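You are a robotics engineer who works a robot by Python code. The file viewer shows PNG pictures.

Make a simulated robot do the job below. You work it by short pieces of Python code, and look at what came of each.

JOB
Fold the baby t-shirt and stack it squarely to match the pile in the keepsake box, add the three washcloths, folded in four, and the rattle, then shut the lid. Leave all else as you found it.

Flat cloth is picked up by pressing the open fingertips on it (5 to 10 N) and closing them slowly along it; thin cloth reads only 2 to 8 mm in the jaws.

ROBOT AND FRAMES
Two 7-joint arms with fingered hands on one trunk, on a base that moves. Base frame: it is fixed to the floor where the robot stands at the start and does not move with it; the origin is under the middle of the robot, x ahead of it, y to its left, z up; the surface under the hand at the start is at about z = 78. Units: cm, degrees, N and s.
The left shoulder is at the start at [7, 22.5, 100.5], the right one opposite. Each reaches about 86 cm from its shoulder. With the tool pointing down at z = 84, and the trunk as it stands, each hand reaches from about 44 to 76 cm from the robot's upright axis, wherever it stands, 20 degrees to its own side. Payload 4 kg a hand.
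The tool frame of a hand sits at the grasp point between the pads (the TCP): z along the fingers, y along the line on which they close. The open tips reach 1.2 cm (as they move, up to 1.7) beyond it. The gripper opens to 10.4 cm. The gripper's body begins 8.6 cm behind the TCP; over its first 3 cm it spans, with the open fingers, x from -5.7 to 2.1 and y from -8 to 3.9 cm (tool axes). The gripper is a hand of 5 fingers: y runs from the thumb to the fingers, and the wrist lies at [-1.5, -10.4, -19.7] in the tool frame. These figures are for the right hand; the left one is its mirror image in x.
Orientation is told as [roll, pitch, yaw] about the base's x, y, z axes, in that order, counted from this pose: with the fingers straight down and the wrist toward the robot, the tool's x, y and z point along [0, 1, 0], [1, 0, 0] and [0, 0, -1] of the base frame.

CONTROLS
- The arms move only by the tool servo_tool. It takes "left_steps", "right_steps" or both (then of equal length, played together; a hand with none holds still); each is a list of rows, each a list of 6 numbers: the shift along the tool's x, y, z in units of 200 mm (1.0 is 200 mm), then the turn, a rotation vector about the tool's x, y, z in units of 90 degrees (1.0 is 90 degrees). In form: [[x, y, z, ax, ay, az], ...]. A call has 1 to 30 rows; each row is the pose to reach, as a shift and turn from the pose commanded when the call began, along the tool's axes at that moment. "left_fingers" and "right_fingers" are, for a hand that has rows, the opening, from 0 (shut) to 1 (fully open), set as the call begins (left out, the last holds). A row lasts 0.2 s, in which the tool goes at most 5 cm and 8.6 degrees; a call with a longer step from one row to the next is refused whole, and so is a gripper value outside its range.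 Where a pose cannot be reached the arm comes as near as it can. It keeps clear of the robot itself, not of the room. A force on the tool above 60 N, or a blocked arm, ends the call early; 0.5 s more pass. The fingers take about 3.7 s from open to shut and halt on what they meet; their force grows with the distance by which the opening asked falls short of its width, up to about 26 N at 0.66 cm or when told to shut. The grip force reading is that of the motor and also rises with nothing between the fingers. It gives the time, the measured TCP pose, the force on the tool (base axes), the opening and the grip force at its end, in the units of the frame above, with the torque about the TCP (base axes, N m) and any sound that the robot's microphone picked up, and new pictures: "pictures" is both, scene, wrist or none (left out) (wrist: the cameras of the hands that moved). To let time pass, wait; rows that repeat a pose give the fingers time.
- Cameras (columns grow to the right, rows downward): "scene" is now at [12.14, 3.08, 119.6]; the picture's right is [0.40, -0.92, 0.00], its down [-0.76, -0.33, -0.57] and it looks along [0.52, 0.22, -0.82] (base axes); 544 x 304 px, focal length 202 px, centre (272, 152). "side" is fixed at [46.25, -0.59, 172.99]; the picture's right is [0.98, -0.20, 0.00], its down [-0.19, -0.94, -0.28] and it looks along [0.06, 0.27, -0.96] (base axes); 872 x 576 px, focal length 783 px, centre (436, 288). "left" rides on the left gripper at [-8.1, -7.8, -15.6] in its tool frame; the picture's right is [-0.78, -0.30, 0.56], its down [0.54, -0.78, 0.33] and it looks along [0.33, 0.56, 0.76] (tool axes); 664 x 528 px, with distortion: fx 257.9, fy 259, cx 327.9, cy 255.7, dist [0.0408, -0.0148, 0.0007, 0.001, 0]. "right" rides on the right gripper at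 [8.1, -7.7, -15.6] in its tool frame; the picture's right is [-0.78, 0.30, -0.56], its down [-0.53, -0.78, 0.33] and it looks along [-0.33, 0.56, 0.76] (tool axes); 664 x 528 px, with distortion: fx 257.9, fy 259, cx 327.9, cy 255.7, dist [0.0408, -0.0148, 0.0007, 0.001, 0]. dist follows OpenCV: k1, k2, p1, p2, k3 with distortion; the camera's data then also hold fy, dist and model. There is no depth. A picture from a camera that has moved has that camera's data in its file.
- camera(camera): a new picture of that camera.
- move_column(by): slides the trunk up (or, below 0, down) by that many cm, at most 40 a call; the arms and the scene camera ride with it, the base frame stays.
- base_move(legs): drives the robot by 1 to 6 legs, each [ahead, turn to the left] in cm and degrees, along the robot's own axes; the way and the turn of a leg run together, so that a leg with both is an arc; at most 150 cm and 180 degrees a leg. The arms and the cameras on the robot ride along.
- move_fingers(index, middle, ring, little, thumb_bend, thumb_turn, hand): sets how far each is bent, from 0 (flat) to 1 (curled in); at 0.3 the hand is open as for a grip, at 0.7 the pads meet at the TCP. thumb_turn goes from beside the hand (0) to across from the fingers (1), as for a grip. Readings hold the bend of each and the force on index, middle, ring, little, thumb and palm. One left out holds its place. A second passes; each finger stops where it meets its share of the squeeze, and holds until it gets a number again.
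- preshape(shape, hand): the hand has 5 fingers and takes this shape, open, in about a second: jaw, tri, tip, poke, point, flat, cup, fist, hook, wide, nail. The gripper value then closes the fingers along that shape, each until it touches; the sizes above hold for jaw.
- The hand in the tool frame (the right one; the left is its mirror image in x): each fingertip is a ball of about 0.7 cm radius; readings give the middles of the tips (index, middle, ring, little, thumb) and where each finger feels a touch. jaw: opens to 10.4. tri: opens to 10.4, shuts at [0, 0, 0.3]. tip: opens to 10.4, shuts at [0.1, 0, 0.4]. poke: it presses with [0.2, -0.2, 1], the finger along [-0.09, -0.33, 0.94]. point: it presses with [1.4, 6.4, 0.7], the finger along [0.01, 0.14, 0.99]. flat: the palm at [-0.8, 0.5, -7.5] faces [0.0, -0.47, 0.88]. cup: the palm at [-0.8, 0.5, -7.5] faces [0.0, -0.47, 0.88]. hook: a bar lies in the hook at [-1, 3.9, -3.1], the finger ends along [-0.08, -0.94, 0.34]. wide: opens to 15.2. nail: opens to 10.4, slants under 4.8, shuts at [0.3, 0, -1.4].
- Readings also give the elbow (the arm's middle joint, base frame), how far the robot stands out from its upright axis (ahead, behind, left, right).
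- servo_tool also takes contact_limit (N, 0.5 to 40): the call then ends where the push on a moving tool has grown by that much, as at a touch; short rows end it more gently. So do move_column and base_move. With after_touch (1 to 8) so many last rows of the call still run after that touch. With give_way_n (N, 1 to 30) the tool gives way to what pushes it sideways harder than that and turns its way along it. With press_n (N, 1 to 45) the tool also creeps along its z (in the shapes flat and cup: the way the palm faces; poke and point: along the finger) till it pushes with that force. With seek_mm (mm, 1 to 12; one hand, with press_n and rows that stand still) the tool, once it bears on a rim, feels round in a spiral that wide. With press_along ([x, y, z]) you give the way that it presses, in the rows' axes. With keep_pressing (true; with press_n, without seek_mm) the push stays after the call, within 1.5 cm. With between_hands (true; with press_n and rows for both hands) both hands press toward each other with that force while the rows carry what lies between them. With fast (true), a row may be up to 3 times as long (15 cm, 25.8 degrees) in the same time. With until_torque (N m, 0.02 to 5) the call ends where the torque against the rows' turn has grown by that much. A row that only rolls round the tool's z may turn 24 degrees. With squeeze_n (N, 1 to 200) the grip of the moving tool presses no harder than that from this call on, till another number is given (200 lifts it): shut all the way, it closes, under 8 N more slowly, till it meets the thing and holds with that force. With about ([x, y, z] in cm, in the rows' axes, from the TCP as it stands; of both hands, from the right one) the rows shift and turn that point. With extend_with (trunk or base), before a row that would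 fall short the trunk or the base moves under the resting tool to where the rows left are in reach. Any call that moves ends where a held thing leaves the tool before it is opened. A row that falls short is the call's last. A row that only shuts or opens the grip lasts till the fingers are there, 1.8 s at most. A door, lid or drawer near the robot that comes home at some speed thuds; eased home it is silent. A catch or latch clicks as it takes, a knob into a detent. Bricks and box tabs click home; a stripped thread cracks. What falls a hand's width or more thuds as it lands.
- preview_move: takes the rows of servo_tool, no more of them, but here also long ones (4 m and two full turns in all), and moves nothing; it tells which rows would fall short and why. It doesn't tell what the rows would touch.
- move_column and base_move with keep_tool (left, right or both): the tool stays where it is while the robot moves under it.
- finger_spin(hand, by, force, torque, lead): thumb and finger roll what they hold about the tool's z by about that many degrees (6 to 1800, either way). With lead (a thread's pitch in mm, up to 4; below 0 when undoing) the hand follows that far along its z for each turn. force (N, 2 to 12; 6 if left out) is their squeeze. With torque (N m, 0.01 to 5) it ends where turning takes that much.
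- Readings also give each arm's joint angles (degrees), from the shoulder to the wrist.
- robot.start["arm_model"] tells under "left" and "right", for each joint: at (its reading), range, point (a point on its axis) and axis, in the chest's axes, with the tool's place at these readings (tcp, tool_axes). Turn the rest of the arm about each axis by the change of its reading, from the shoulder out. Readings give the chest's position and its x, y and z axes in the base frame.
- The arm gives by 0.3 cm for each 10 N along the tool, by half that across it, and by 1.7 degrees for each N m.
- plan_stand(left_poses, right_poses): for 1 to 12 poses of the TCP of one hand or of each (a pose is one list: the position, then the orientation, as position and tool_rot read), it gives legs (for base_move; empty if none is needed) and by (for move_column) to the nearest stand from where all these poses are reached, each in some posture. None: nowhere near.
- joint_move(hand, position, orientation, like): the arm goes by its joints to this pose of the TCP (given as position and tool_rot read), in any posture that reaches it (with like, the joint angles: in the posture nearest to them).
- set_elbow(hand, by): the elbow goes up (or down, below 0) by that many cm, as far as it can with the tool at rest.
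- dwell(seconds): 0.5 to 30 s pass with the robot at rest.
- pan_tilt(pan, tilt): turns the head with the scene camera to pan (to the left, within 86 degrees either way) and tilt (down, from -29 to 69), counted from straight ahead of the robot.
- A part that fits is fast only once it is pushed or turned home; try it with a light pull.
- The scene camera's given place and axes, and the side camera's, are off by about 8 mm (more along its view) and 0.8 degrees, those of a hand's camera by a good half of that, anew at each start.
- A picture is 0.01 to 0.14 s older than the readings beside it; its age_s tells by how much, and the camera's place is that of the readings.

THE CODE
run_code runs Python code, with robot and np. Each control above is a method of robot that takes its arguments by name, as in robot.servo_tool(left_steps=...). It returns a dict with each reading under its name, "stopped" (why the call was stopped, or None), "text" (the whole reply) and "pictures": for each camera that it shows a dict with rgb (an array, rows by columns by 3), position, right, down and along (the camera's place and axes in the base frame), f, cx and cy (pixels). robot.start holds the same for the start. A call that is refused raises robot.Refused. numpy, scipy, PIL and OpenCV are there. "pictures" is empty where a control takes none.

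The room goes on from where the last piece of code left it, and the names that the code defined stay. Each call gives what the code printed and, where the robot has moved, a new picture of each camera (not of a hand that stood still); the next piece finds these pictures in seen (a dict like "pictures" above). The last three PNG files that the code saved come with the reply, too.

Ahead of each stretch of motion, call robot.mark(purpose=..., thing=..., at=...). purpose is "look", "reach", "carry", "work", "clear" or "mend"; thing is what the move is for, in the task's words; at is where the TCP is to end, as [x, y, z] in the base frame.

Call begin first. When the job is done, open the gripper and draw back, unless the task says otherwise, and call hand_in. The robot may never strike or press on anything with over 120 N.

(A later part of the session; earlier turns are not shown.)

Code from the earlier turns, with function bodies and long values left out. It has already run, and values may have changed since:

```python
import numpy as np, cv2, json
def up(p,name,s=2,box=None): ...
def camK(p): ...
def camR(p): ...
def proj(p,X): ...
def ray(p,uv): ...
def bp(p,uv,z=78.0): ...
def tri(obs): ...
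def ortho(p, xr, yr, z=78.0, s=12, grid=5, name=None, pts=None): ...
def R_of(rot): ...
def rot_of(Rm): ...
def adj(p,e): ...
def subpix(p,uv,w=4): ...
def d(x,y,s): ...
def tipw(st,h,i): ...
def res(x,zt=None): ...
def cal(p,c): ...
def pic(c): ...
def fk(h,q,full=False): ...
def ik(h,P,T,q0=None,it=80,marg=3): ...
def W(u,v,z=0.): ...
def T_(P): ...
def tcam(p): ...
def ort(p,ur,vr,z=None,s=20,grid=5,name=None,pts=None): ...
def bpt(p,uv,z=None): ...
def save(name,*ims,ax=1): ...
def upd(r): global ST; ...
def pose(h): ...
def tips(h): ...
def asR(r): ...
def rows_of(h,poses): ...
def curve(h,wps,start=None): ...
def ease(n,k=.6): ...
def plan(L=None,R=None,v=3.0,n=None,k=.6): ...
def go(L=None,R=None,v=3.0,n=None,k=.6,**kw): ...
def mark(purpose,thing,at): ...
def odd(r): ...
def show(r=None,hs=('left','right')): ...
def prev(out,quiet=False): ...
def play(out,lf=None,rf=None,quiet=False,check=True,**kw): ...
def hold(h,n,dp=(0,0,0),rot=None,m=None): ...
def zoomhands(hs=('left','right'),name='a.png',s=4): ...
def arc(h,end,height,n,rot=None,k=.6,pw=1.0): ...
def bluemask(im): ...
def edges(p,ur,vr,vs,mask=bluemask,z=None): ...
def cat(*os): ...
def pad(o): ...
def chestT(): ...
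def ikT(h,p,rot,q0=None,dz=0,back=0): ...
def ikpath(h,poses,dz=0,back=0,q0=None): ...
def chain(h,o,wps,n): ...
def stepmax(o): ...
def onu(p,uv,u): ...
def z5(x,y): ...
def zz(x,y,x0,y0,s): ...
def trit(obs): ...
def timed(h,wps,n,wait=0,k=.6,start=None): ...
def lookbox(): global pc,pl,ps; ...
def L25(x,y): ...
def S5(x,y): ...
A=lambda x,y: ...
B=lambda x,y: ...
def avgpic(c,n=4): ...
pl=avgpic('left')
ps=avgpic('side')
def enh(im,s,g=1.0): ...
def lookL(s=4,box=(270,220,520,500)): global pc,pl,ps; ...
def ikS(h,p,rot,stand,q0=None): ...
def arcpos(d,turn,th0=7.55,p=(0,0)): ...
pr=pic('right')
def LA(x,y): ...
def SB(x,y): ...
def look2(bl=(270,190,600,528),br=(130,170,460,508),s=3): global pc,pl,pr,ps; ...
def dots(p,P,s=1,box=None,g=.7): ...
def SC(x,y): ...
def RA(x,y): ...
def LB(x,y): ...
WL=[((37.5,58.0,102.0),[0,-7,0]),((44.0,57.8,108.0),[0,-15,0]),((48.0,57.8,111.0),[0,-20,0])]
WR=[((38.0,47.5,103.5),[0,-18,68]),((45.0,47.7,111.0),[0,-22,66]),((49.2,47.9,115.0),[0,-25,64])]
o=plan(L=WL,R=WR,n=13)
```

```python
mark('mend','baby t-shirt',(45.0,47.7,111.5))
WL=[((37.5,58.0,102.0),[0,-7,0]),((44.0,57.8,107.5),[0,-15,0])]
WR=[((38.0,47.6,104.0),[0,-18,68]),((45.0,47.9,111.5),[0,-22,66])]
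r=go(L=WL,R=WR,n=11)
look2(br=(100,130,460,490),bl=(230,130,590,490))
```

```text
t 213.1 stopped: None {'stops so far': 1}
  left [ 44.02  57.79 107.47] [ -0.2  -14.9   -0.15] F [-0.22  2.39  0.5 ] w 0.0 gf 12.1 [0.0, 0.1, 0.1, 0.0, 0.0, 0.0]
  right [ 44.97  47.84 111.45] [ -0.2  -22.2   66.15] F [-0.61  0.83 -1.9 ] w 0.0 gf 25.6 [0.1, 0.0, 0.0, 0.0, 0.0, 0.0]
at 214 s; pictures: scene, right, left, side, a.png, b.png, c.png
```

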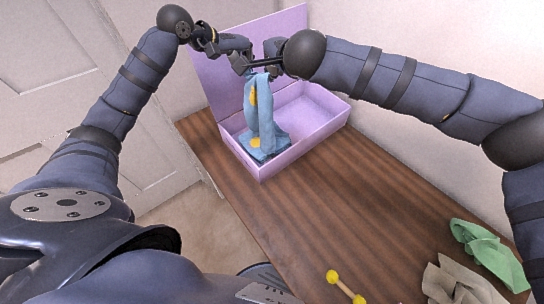

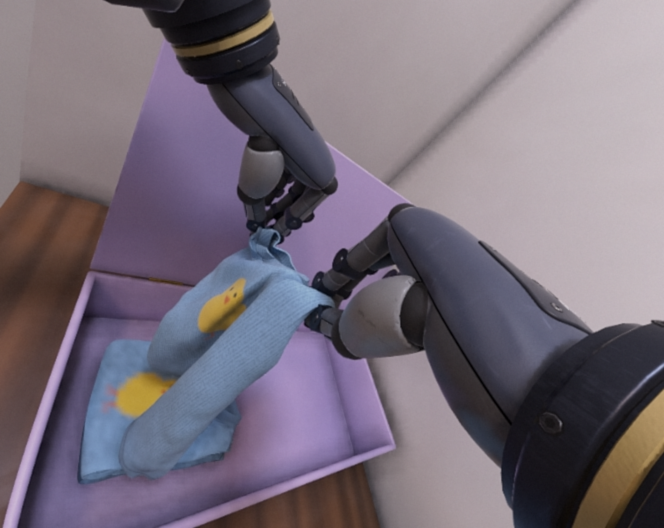

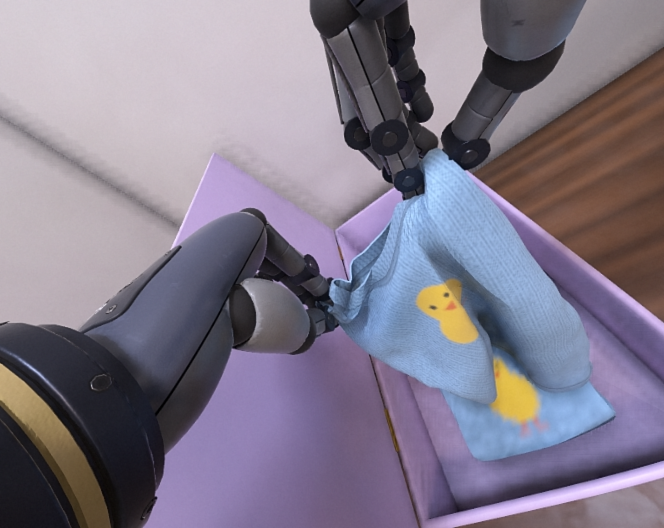

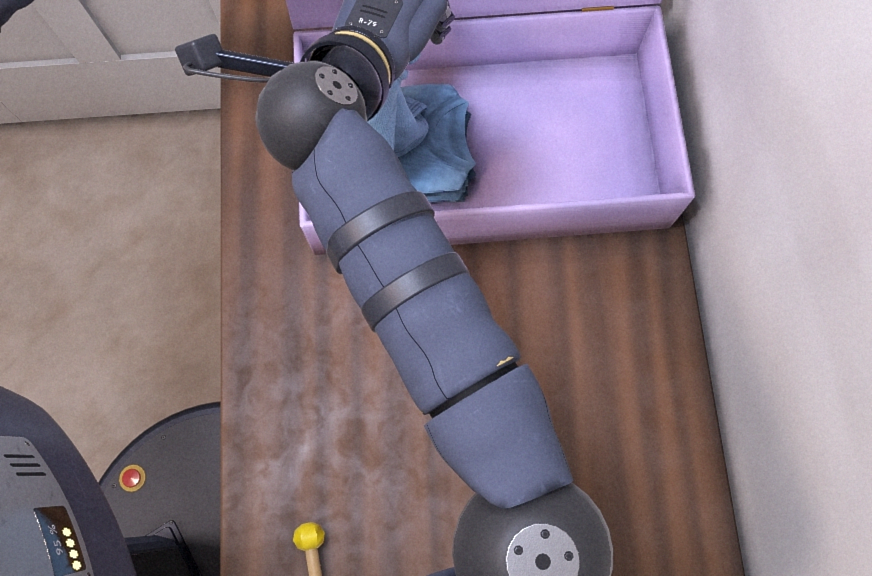

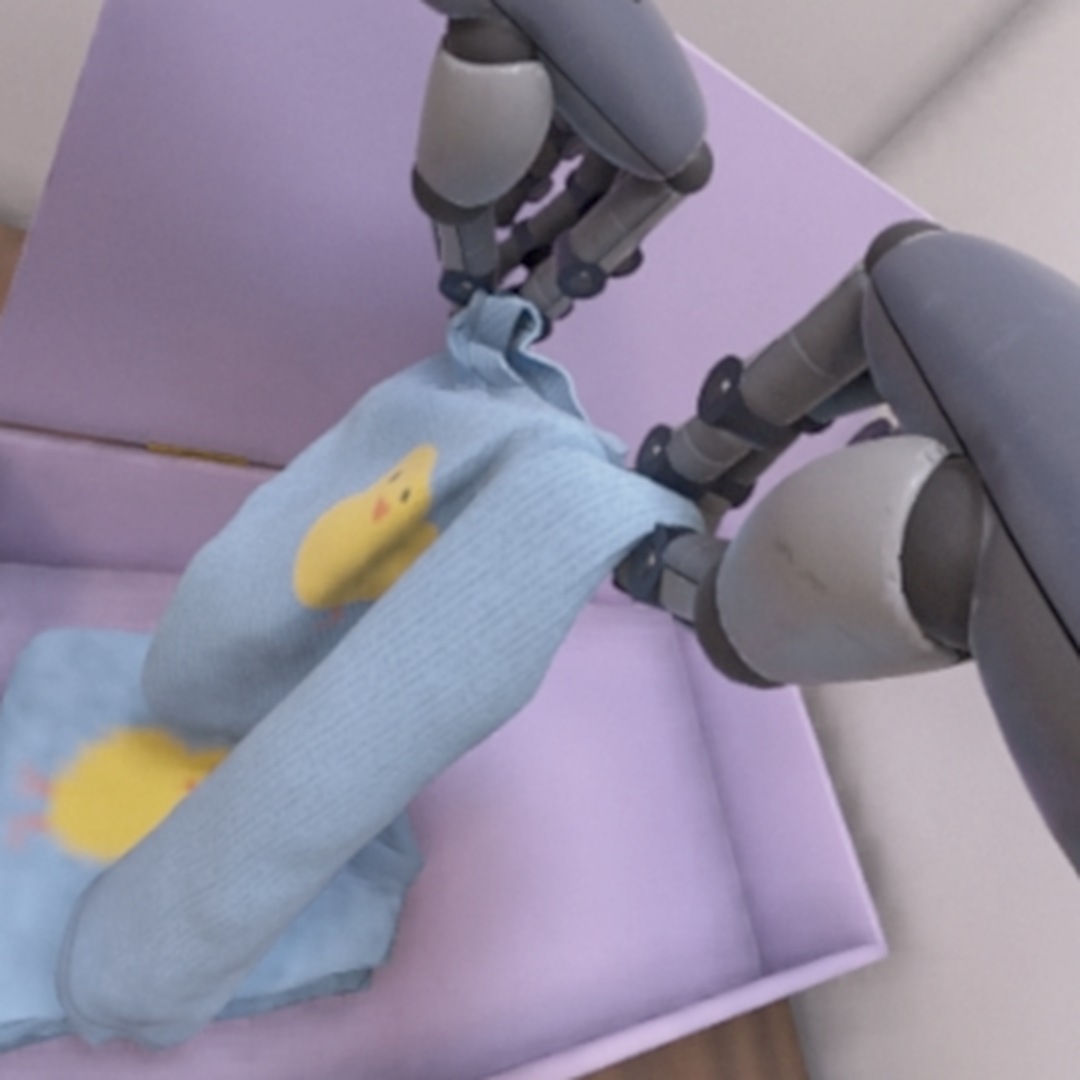

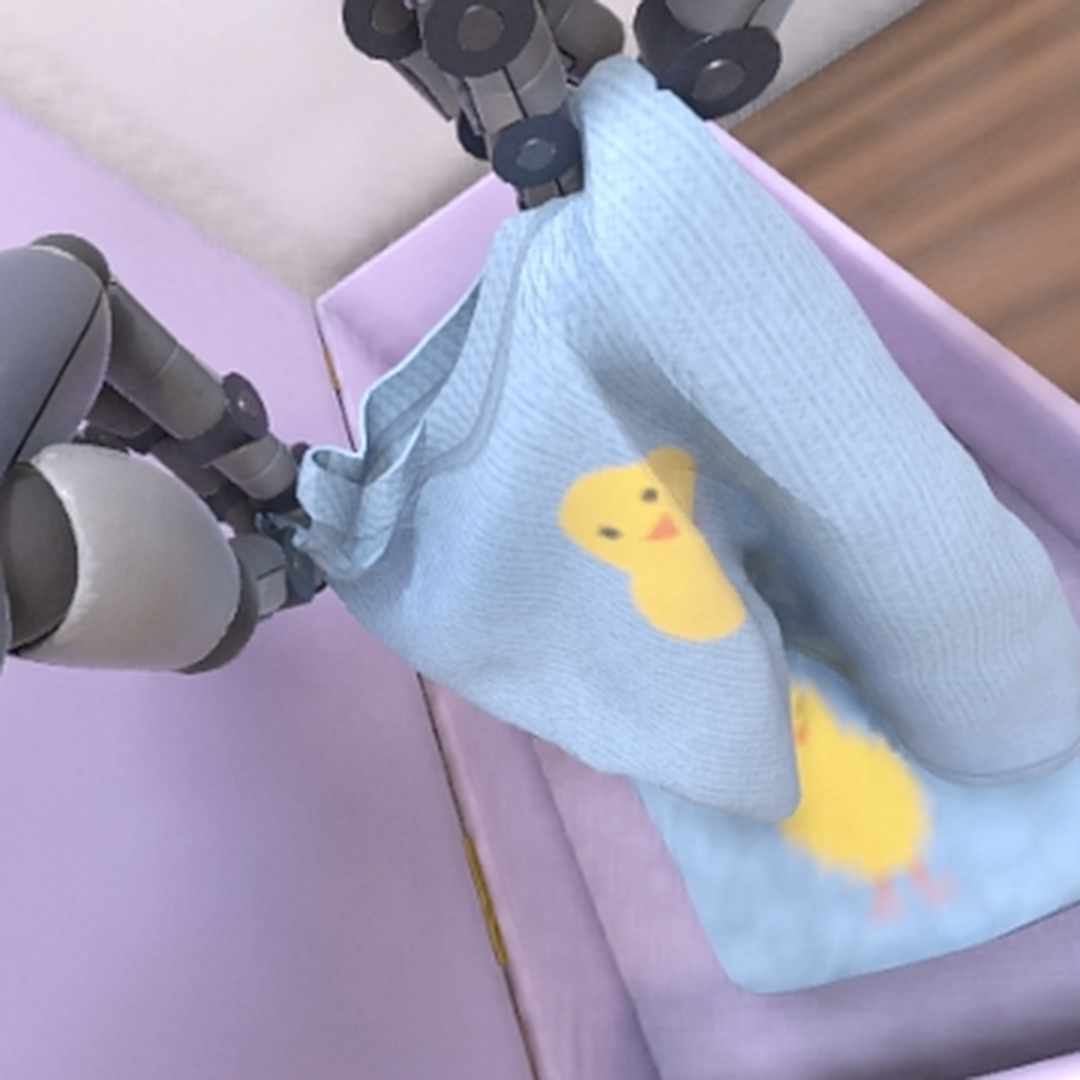

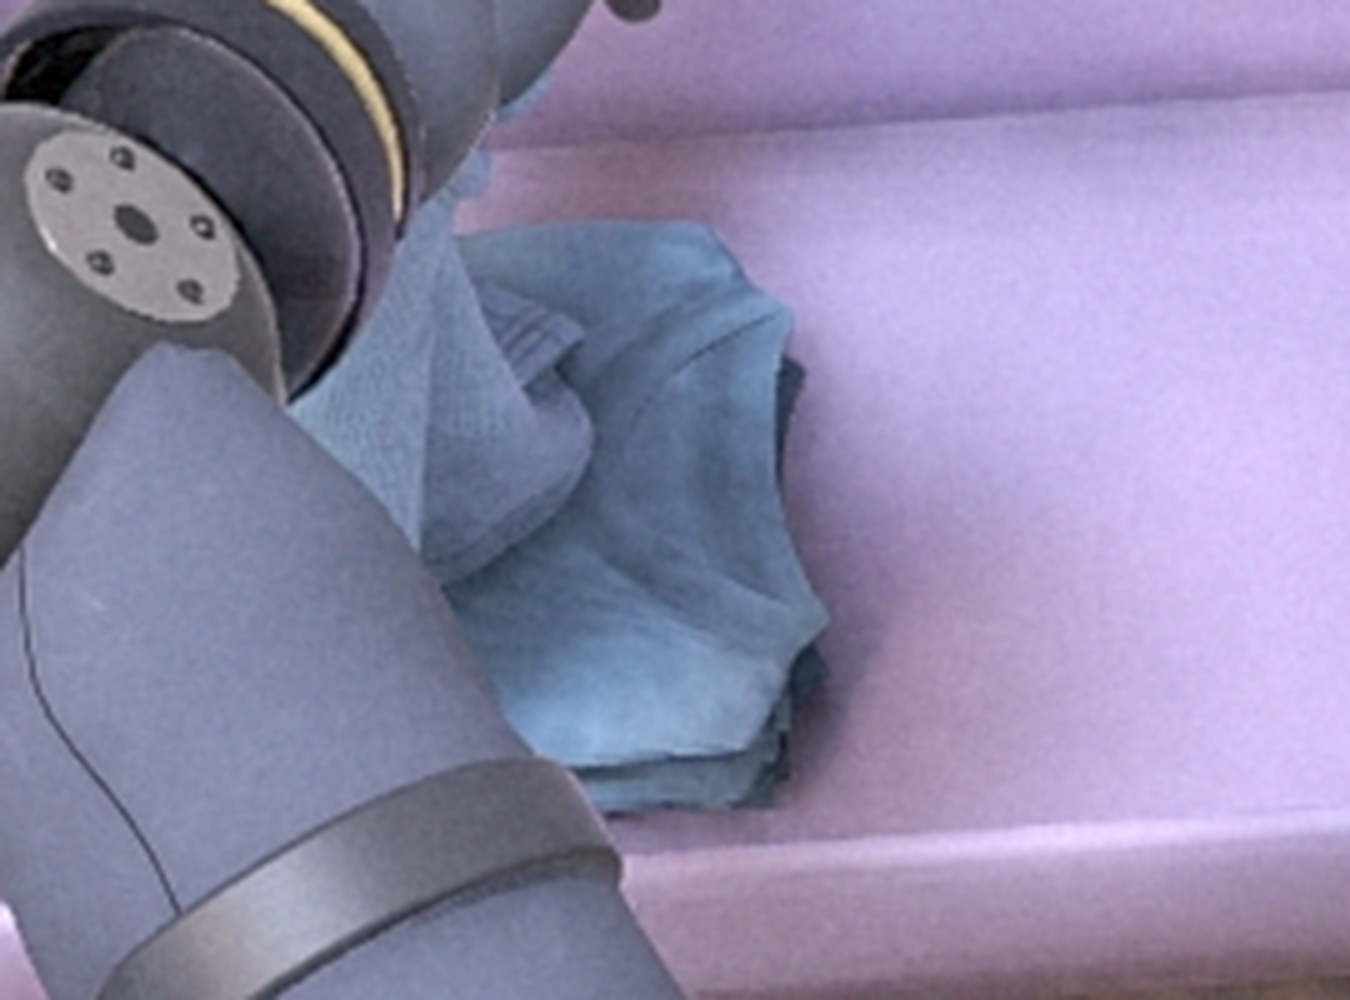

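```python
pc=avgpic('scene');pr=avgpic('right');pl=avgpic('left')
save('a.png',enh(pc['rgb'][60:185,215:325],10,0.7))
save('b.png',enh(pr['rgb'][310:510,70:270],6,0.6))
save('c.png',enh(pl['rgb'][290:480,430:640],6,0.9))
```

```text
at 214 s; pictures: a.png, b.png, c.png
```

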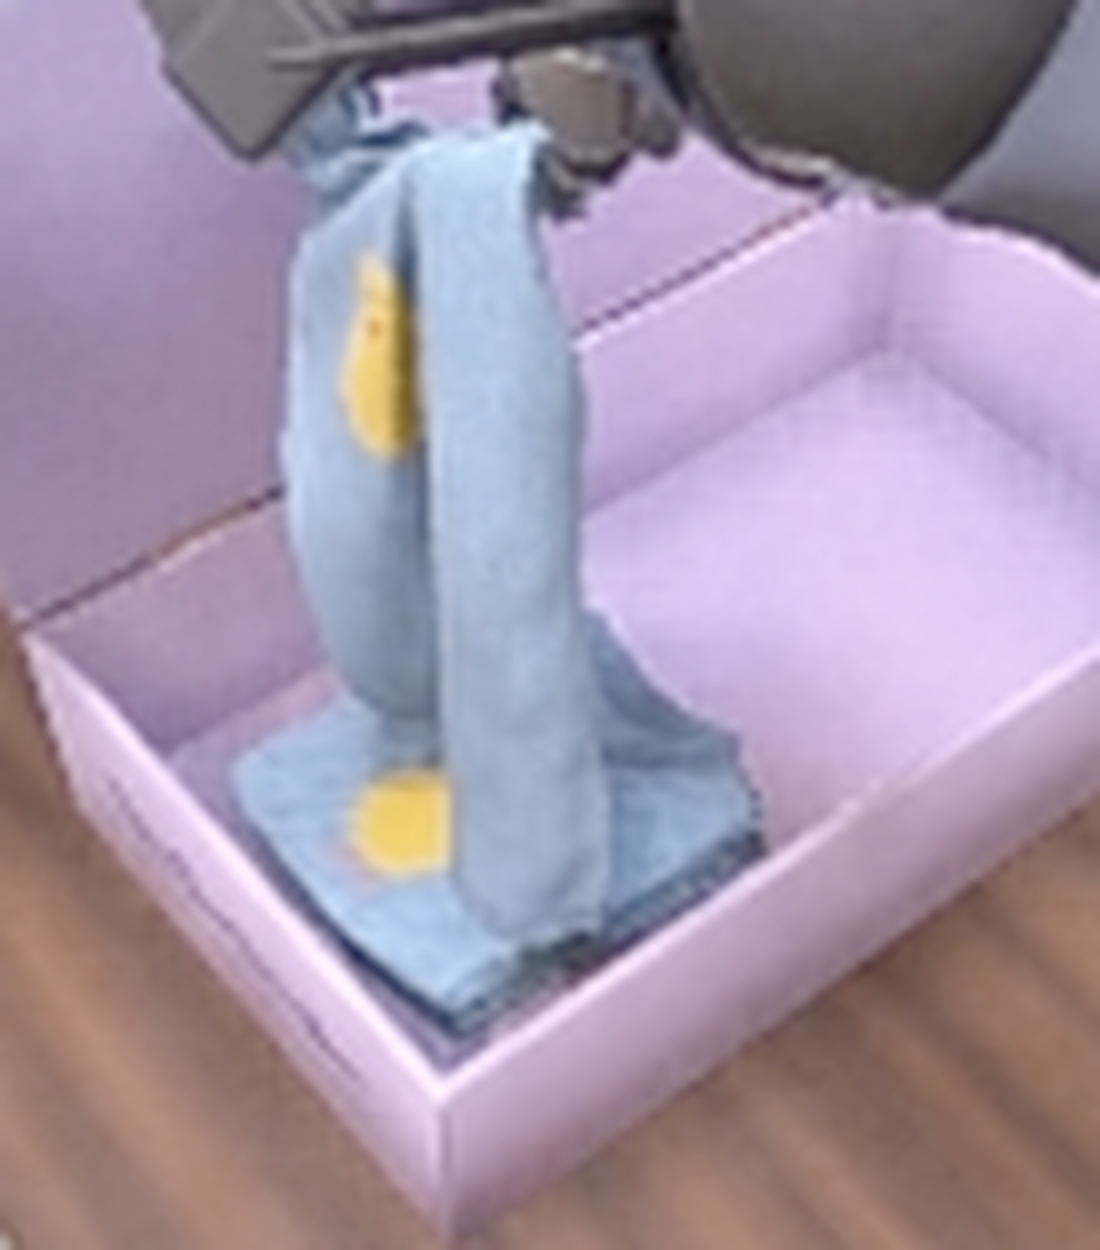

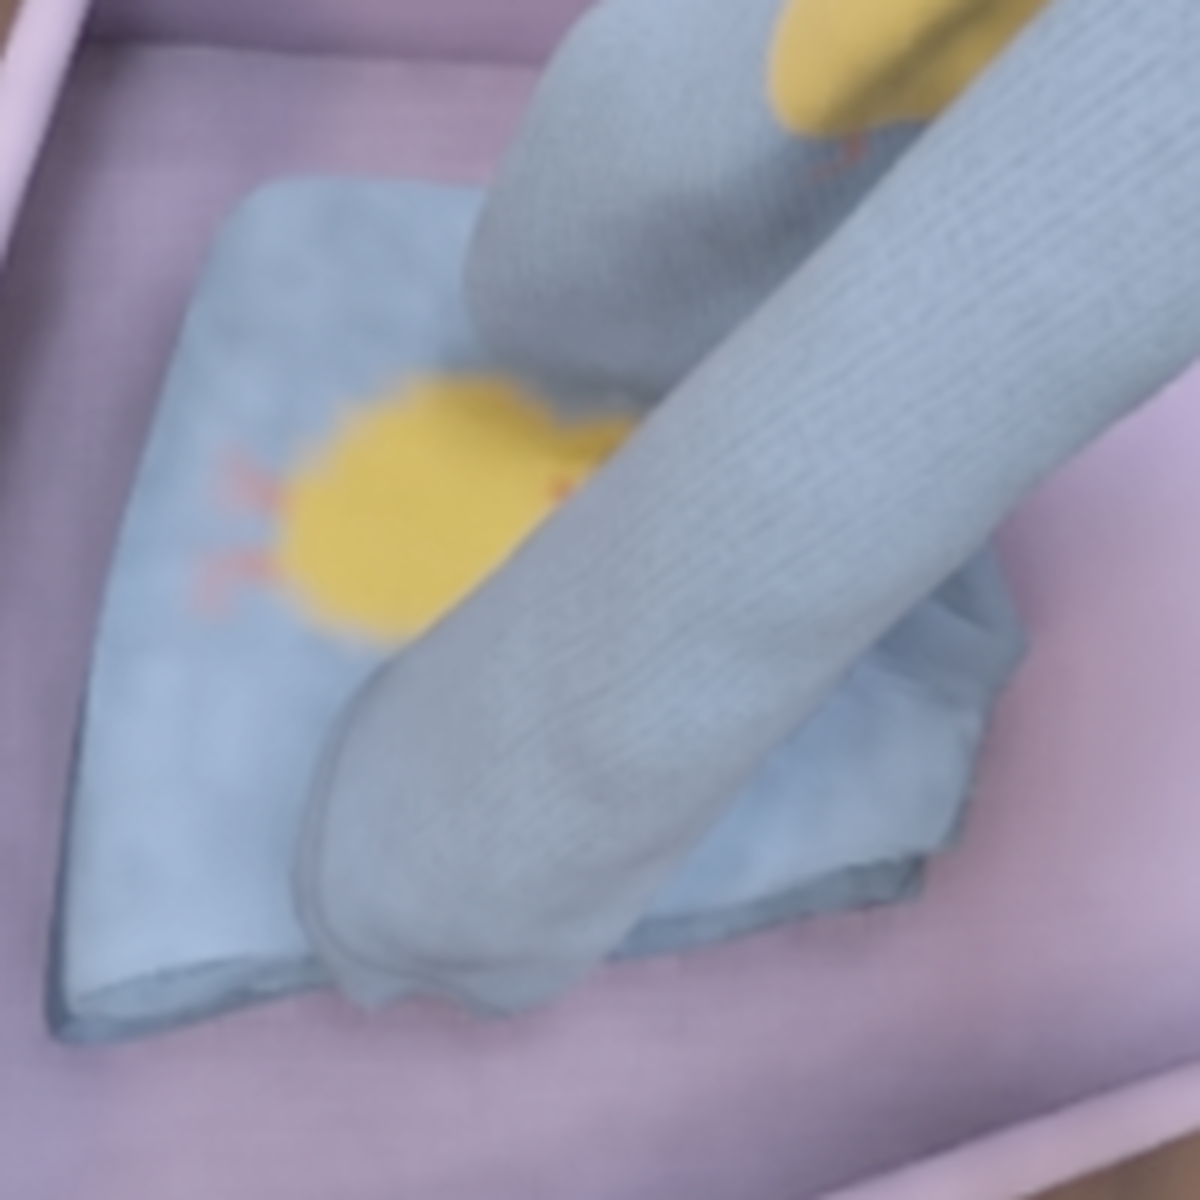

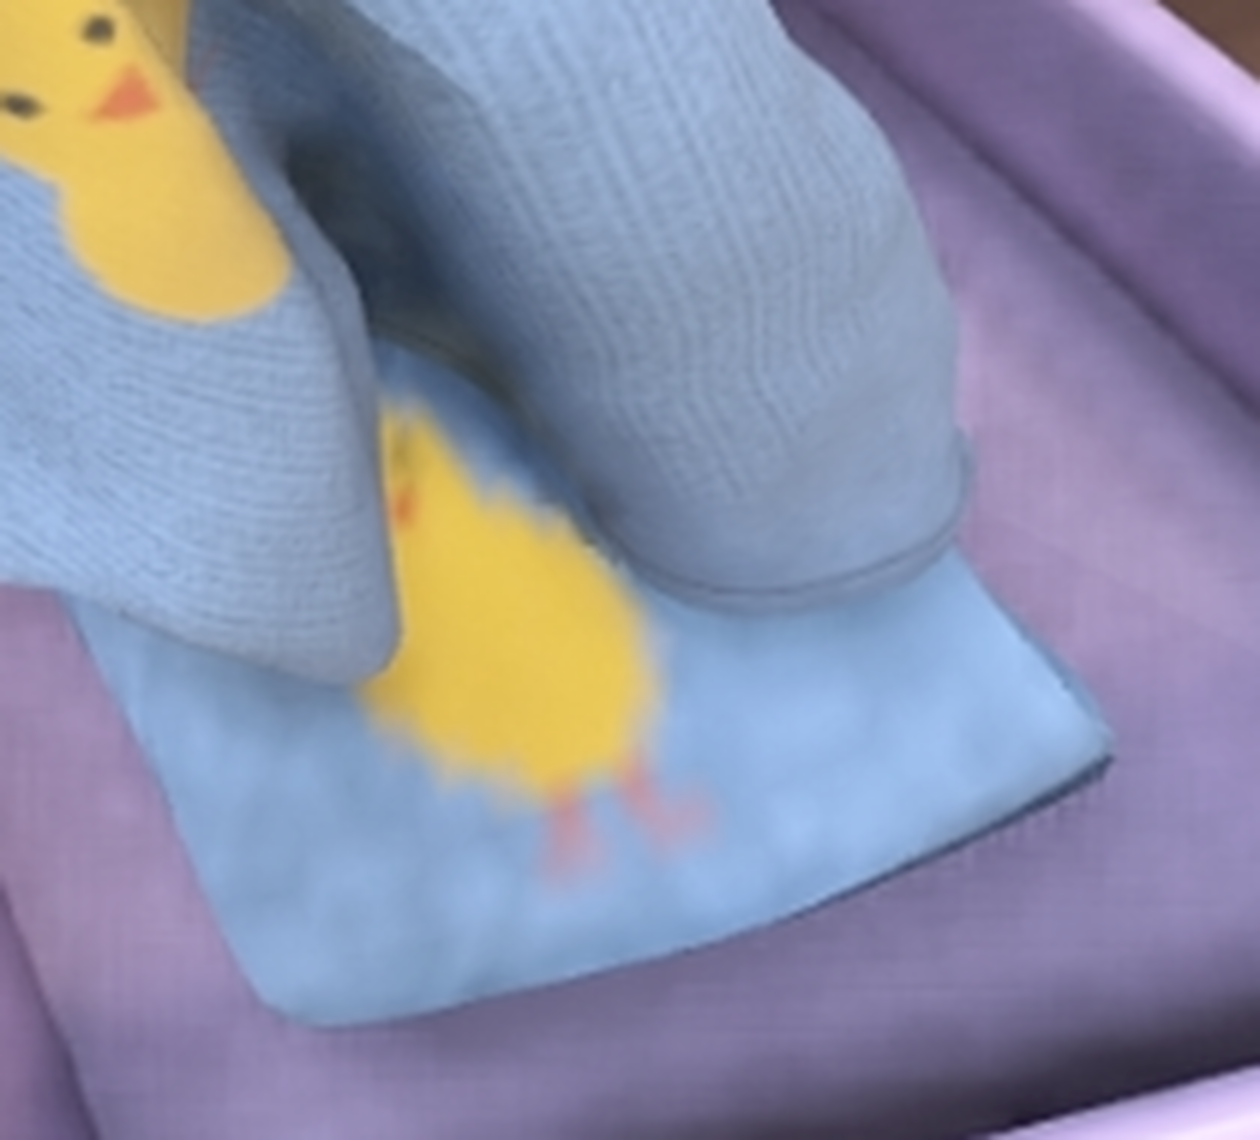

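```python
mark('mend','baby t-shirt',(60.5,47.0,111.0))
WL=[((48.5,57.9,111.5),[0,-19,0]),((56.0,57.9,111.8),[0,-24,0]),((60.5,57.9,110.0),[0,-25,0])]
WR=[((49.0,47.4,113.3),[0,-23,64]),((56.0,47.1,112.8),[0,-25,62]),((60.5,47.0,110.8),[0,-25,60])]
o=plan(L=WL,R=WR,n=13)
print([round(float(np.linalg.norm(a[0]-b[0])),1) for a,b in zip(o['left'],o['right'])])
r=play(o)
pc=pic('scene');pr=pic('right');pl=pic('left');ps=pic('side')
save('a.png',enh(pc['rgb'][40:185,225:355],8,0.7))
save('b.png',enh(pr['rgb'][180:528,40:380],3,0.6),enh(pl['rgb'][130:478,290:640],3,0.9))
save('c.png',enh(ps['rgb'][0:240,380:680],4,0.8))
```

```text
[10.8, 10.8, 10.8, 10.8, 10.8, 10.8, 10.9, 10.9, 10.9, 10.9, 10.9, 10.9, 10.9]
t 216.6 stopped: None {'stops so far': 1}
  left [ 60.46  57.9  109.95] [  0.1  -24.9   -0.15] F [ 0.14  1.23 -0.6 ] w 0.0 gf 11.5 [0.1, 0.0, 0.0, 0.1, 0.1, 0.0]
  right [ 60.55  46.89 110.72] [ -0.   -24.8   59.85] F [-0.73  0.91 -1.1 ] w 0.0 gf 25.5 [0.0, 0.1, 0.0, 0.0, 0.0, 0.1]
at 217 s; pictures: scene, right, left, side, a.png, c.png
```

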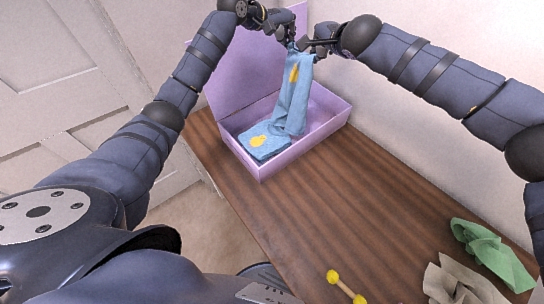

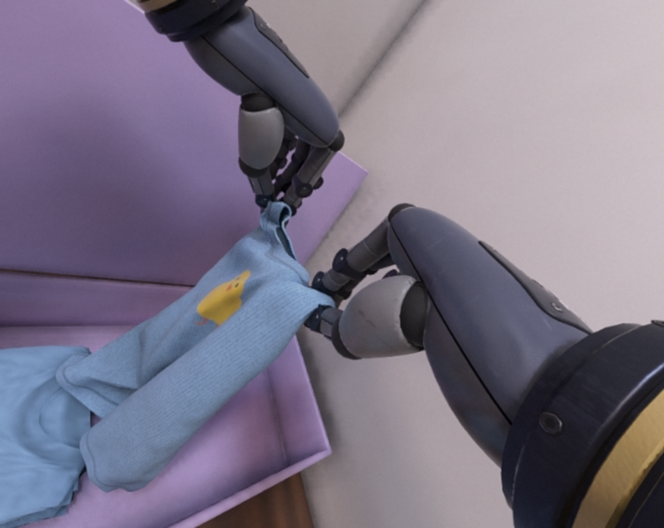

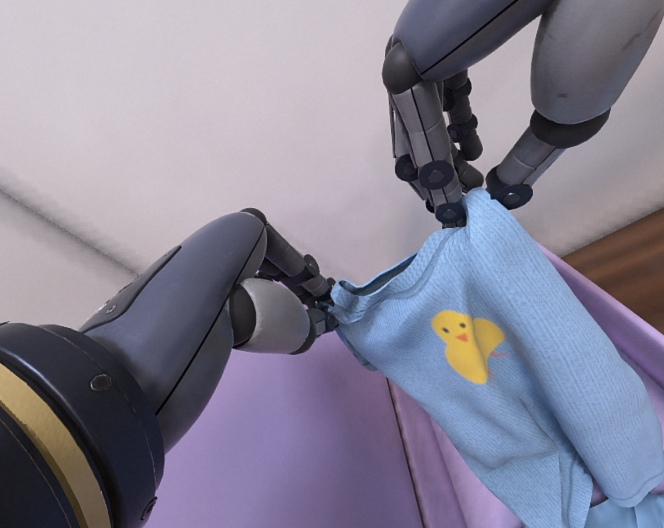

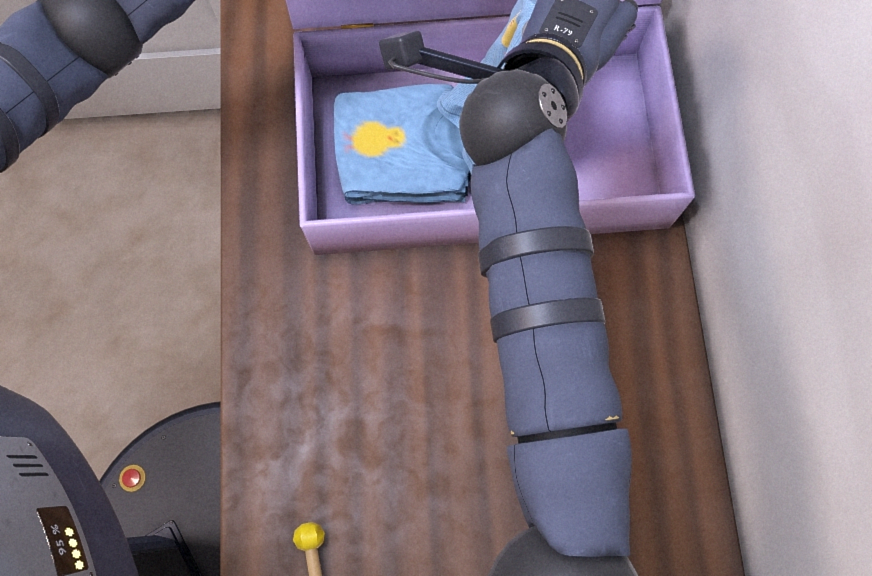

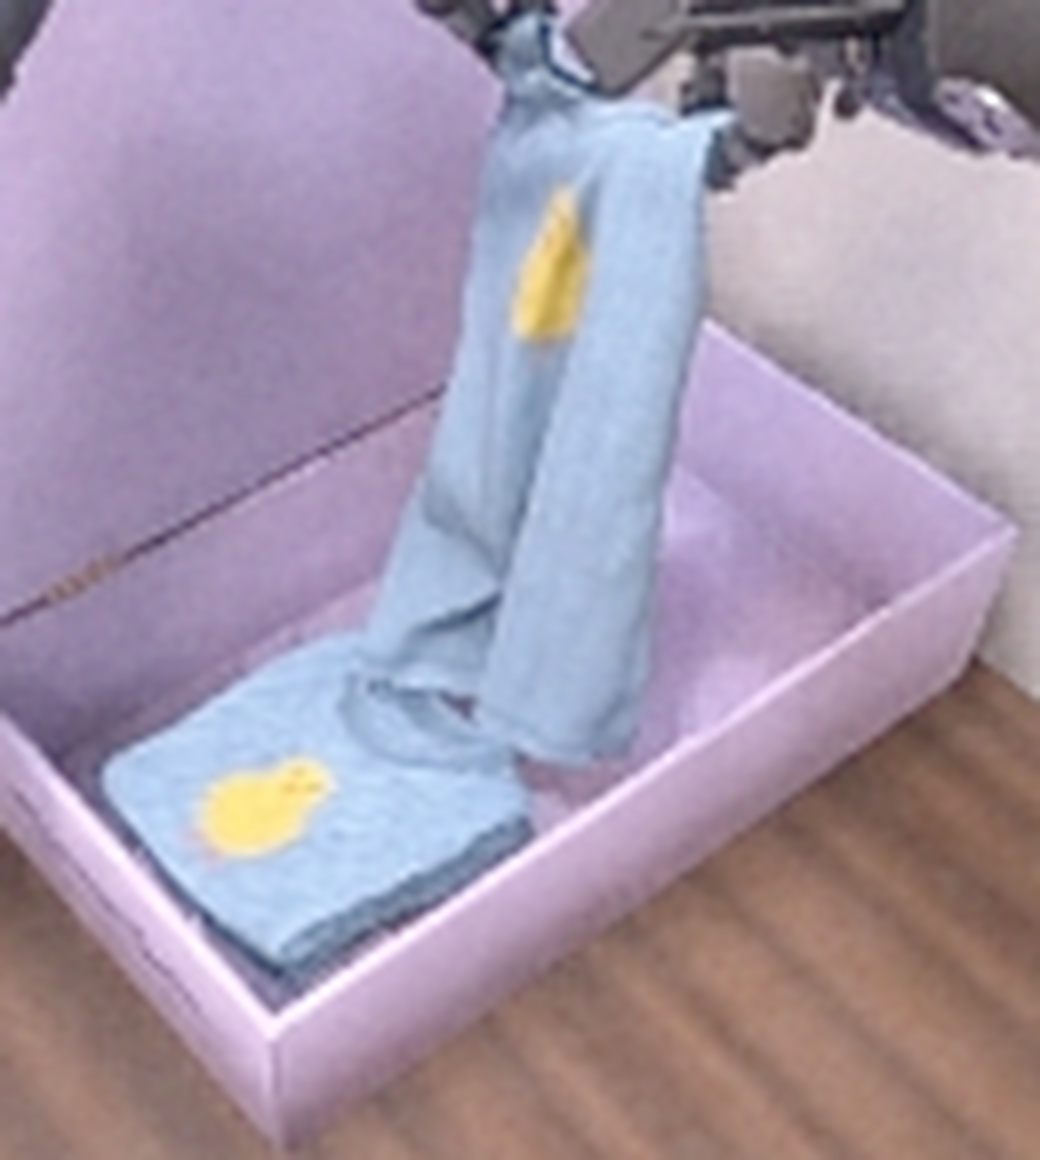

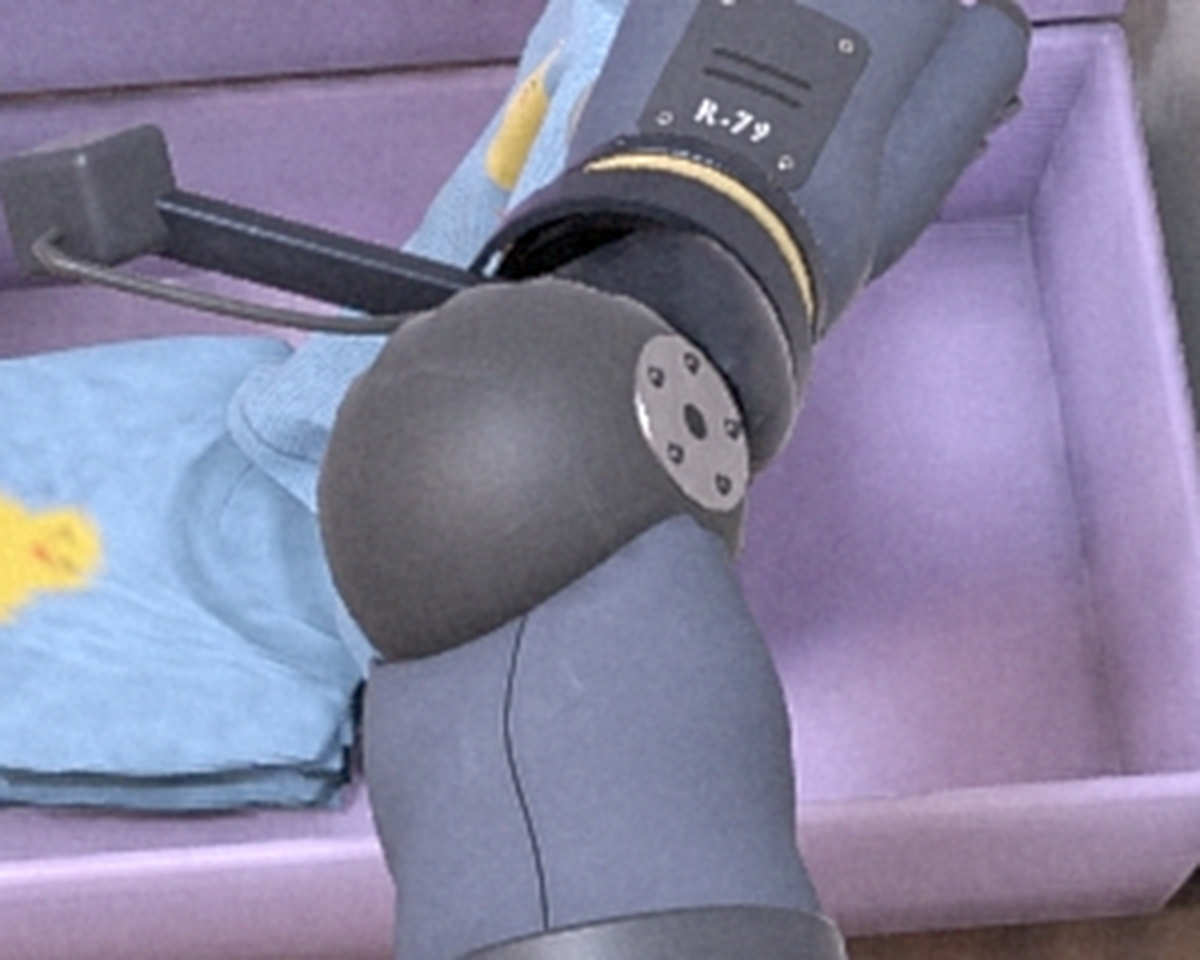

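```python
mark('mend','baby t-shirt',(65.5,47.0,111.0))
WL=[((62.3,57.9,112.6),[0,-27,0]),((65.5,57.9,111.3),[0,-28,0])]
WR=[((62.3,47.0,113.0),[0,-27,58]),((65.5,47.0,111.3),[0,-28,56])]
r=go(L=WL,R=WR,n=7)
pc=pic('scene');pr=pic('right');pl=pic('left');ps=pic('side')
save('a.png',enh(pc['rgb'][40:185,225:355],8,0.7))
save('b.png',enh(pr['rgb'][180:528,40:380],3,0.6))
save('c.png',enh(pl['rgb'][180:528,320:664],3,0.9))
```

```text
t 219.5 stopped: None {'stops so far': 1}
  left [ 65.5   57.86 111.3 ] [  0.2  -28.    -0.05] F [-0.5   0.74 -0.3 ] w 0.0 gf 11.4 [0.1, 0.0, 0.0, 0.1, 0.0, 0.1]
  right [ 65.45  46.98 111.41] [ -0.2  -28.    56.05] F [-0.53  1.74 -1.2 ] w 0.0 gf 26.2 [0.0, 0.1, 0.0, 0.0, 0.0, 0.1]
at 220 s; pictures: scene, right, left, side, a.png, b.png, c.png
```

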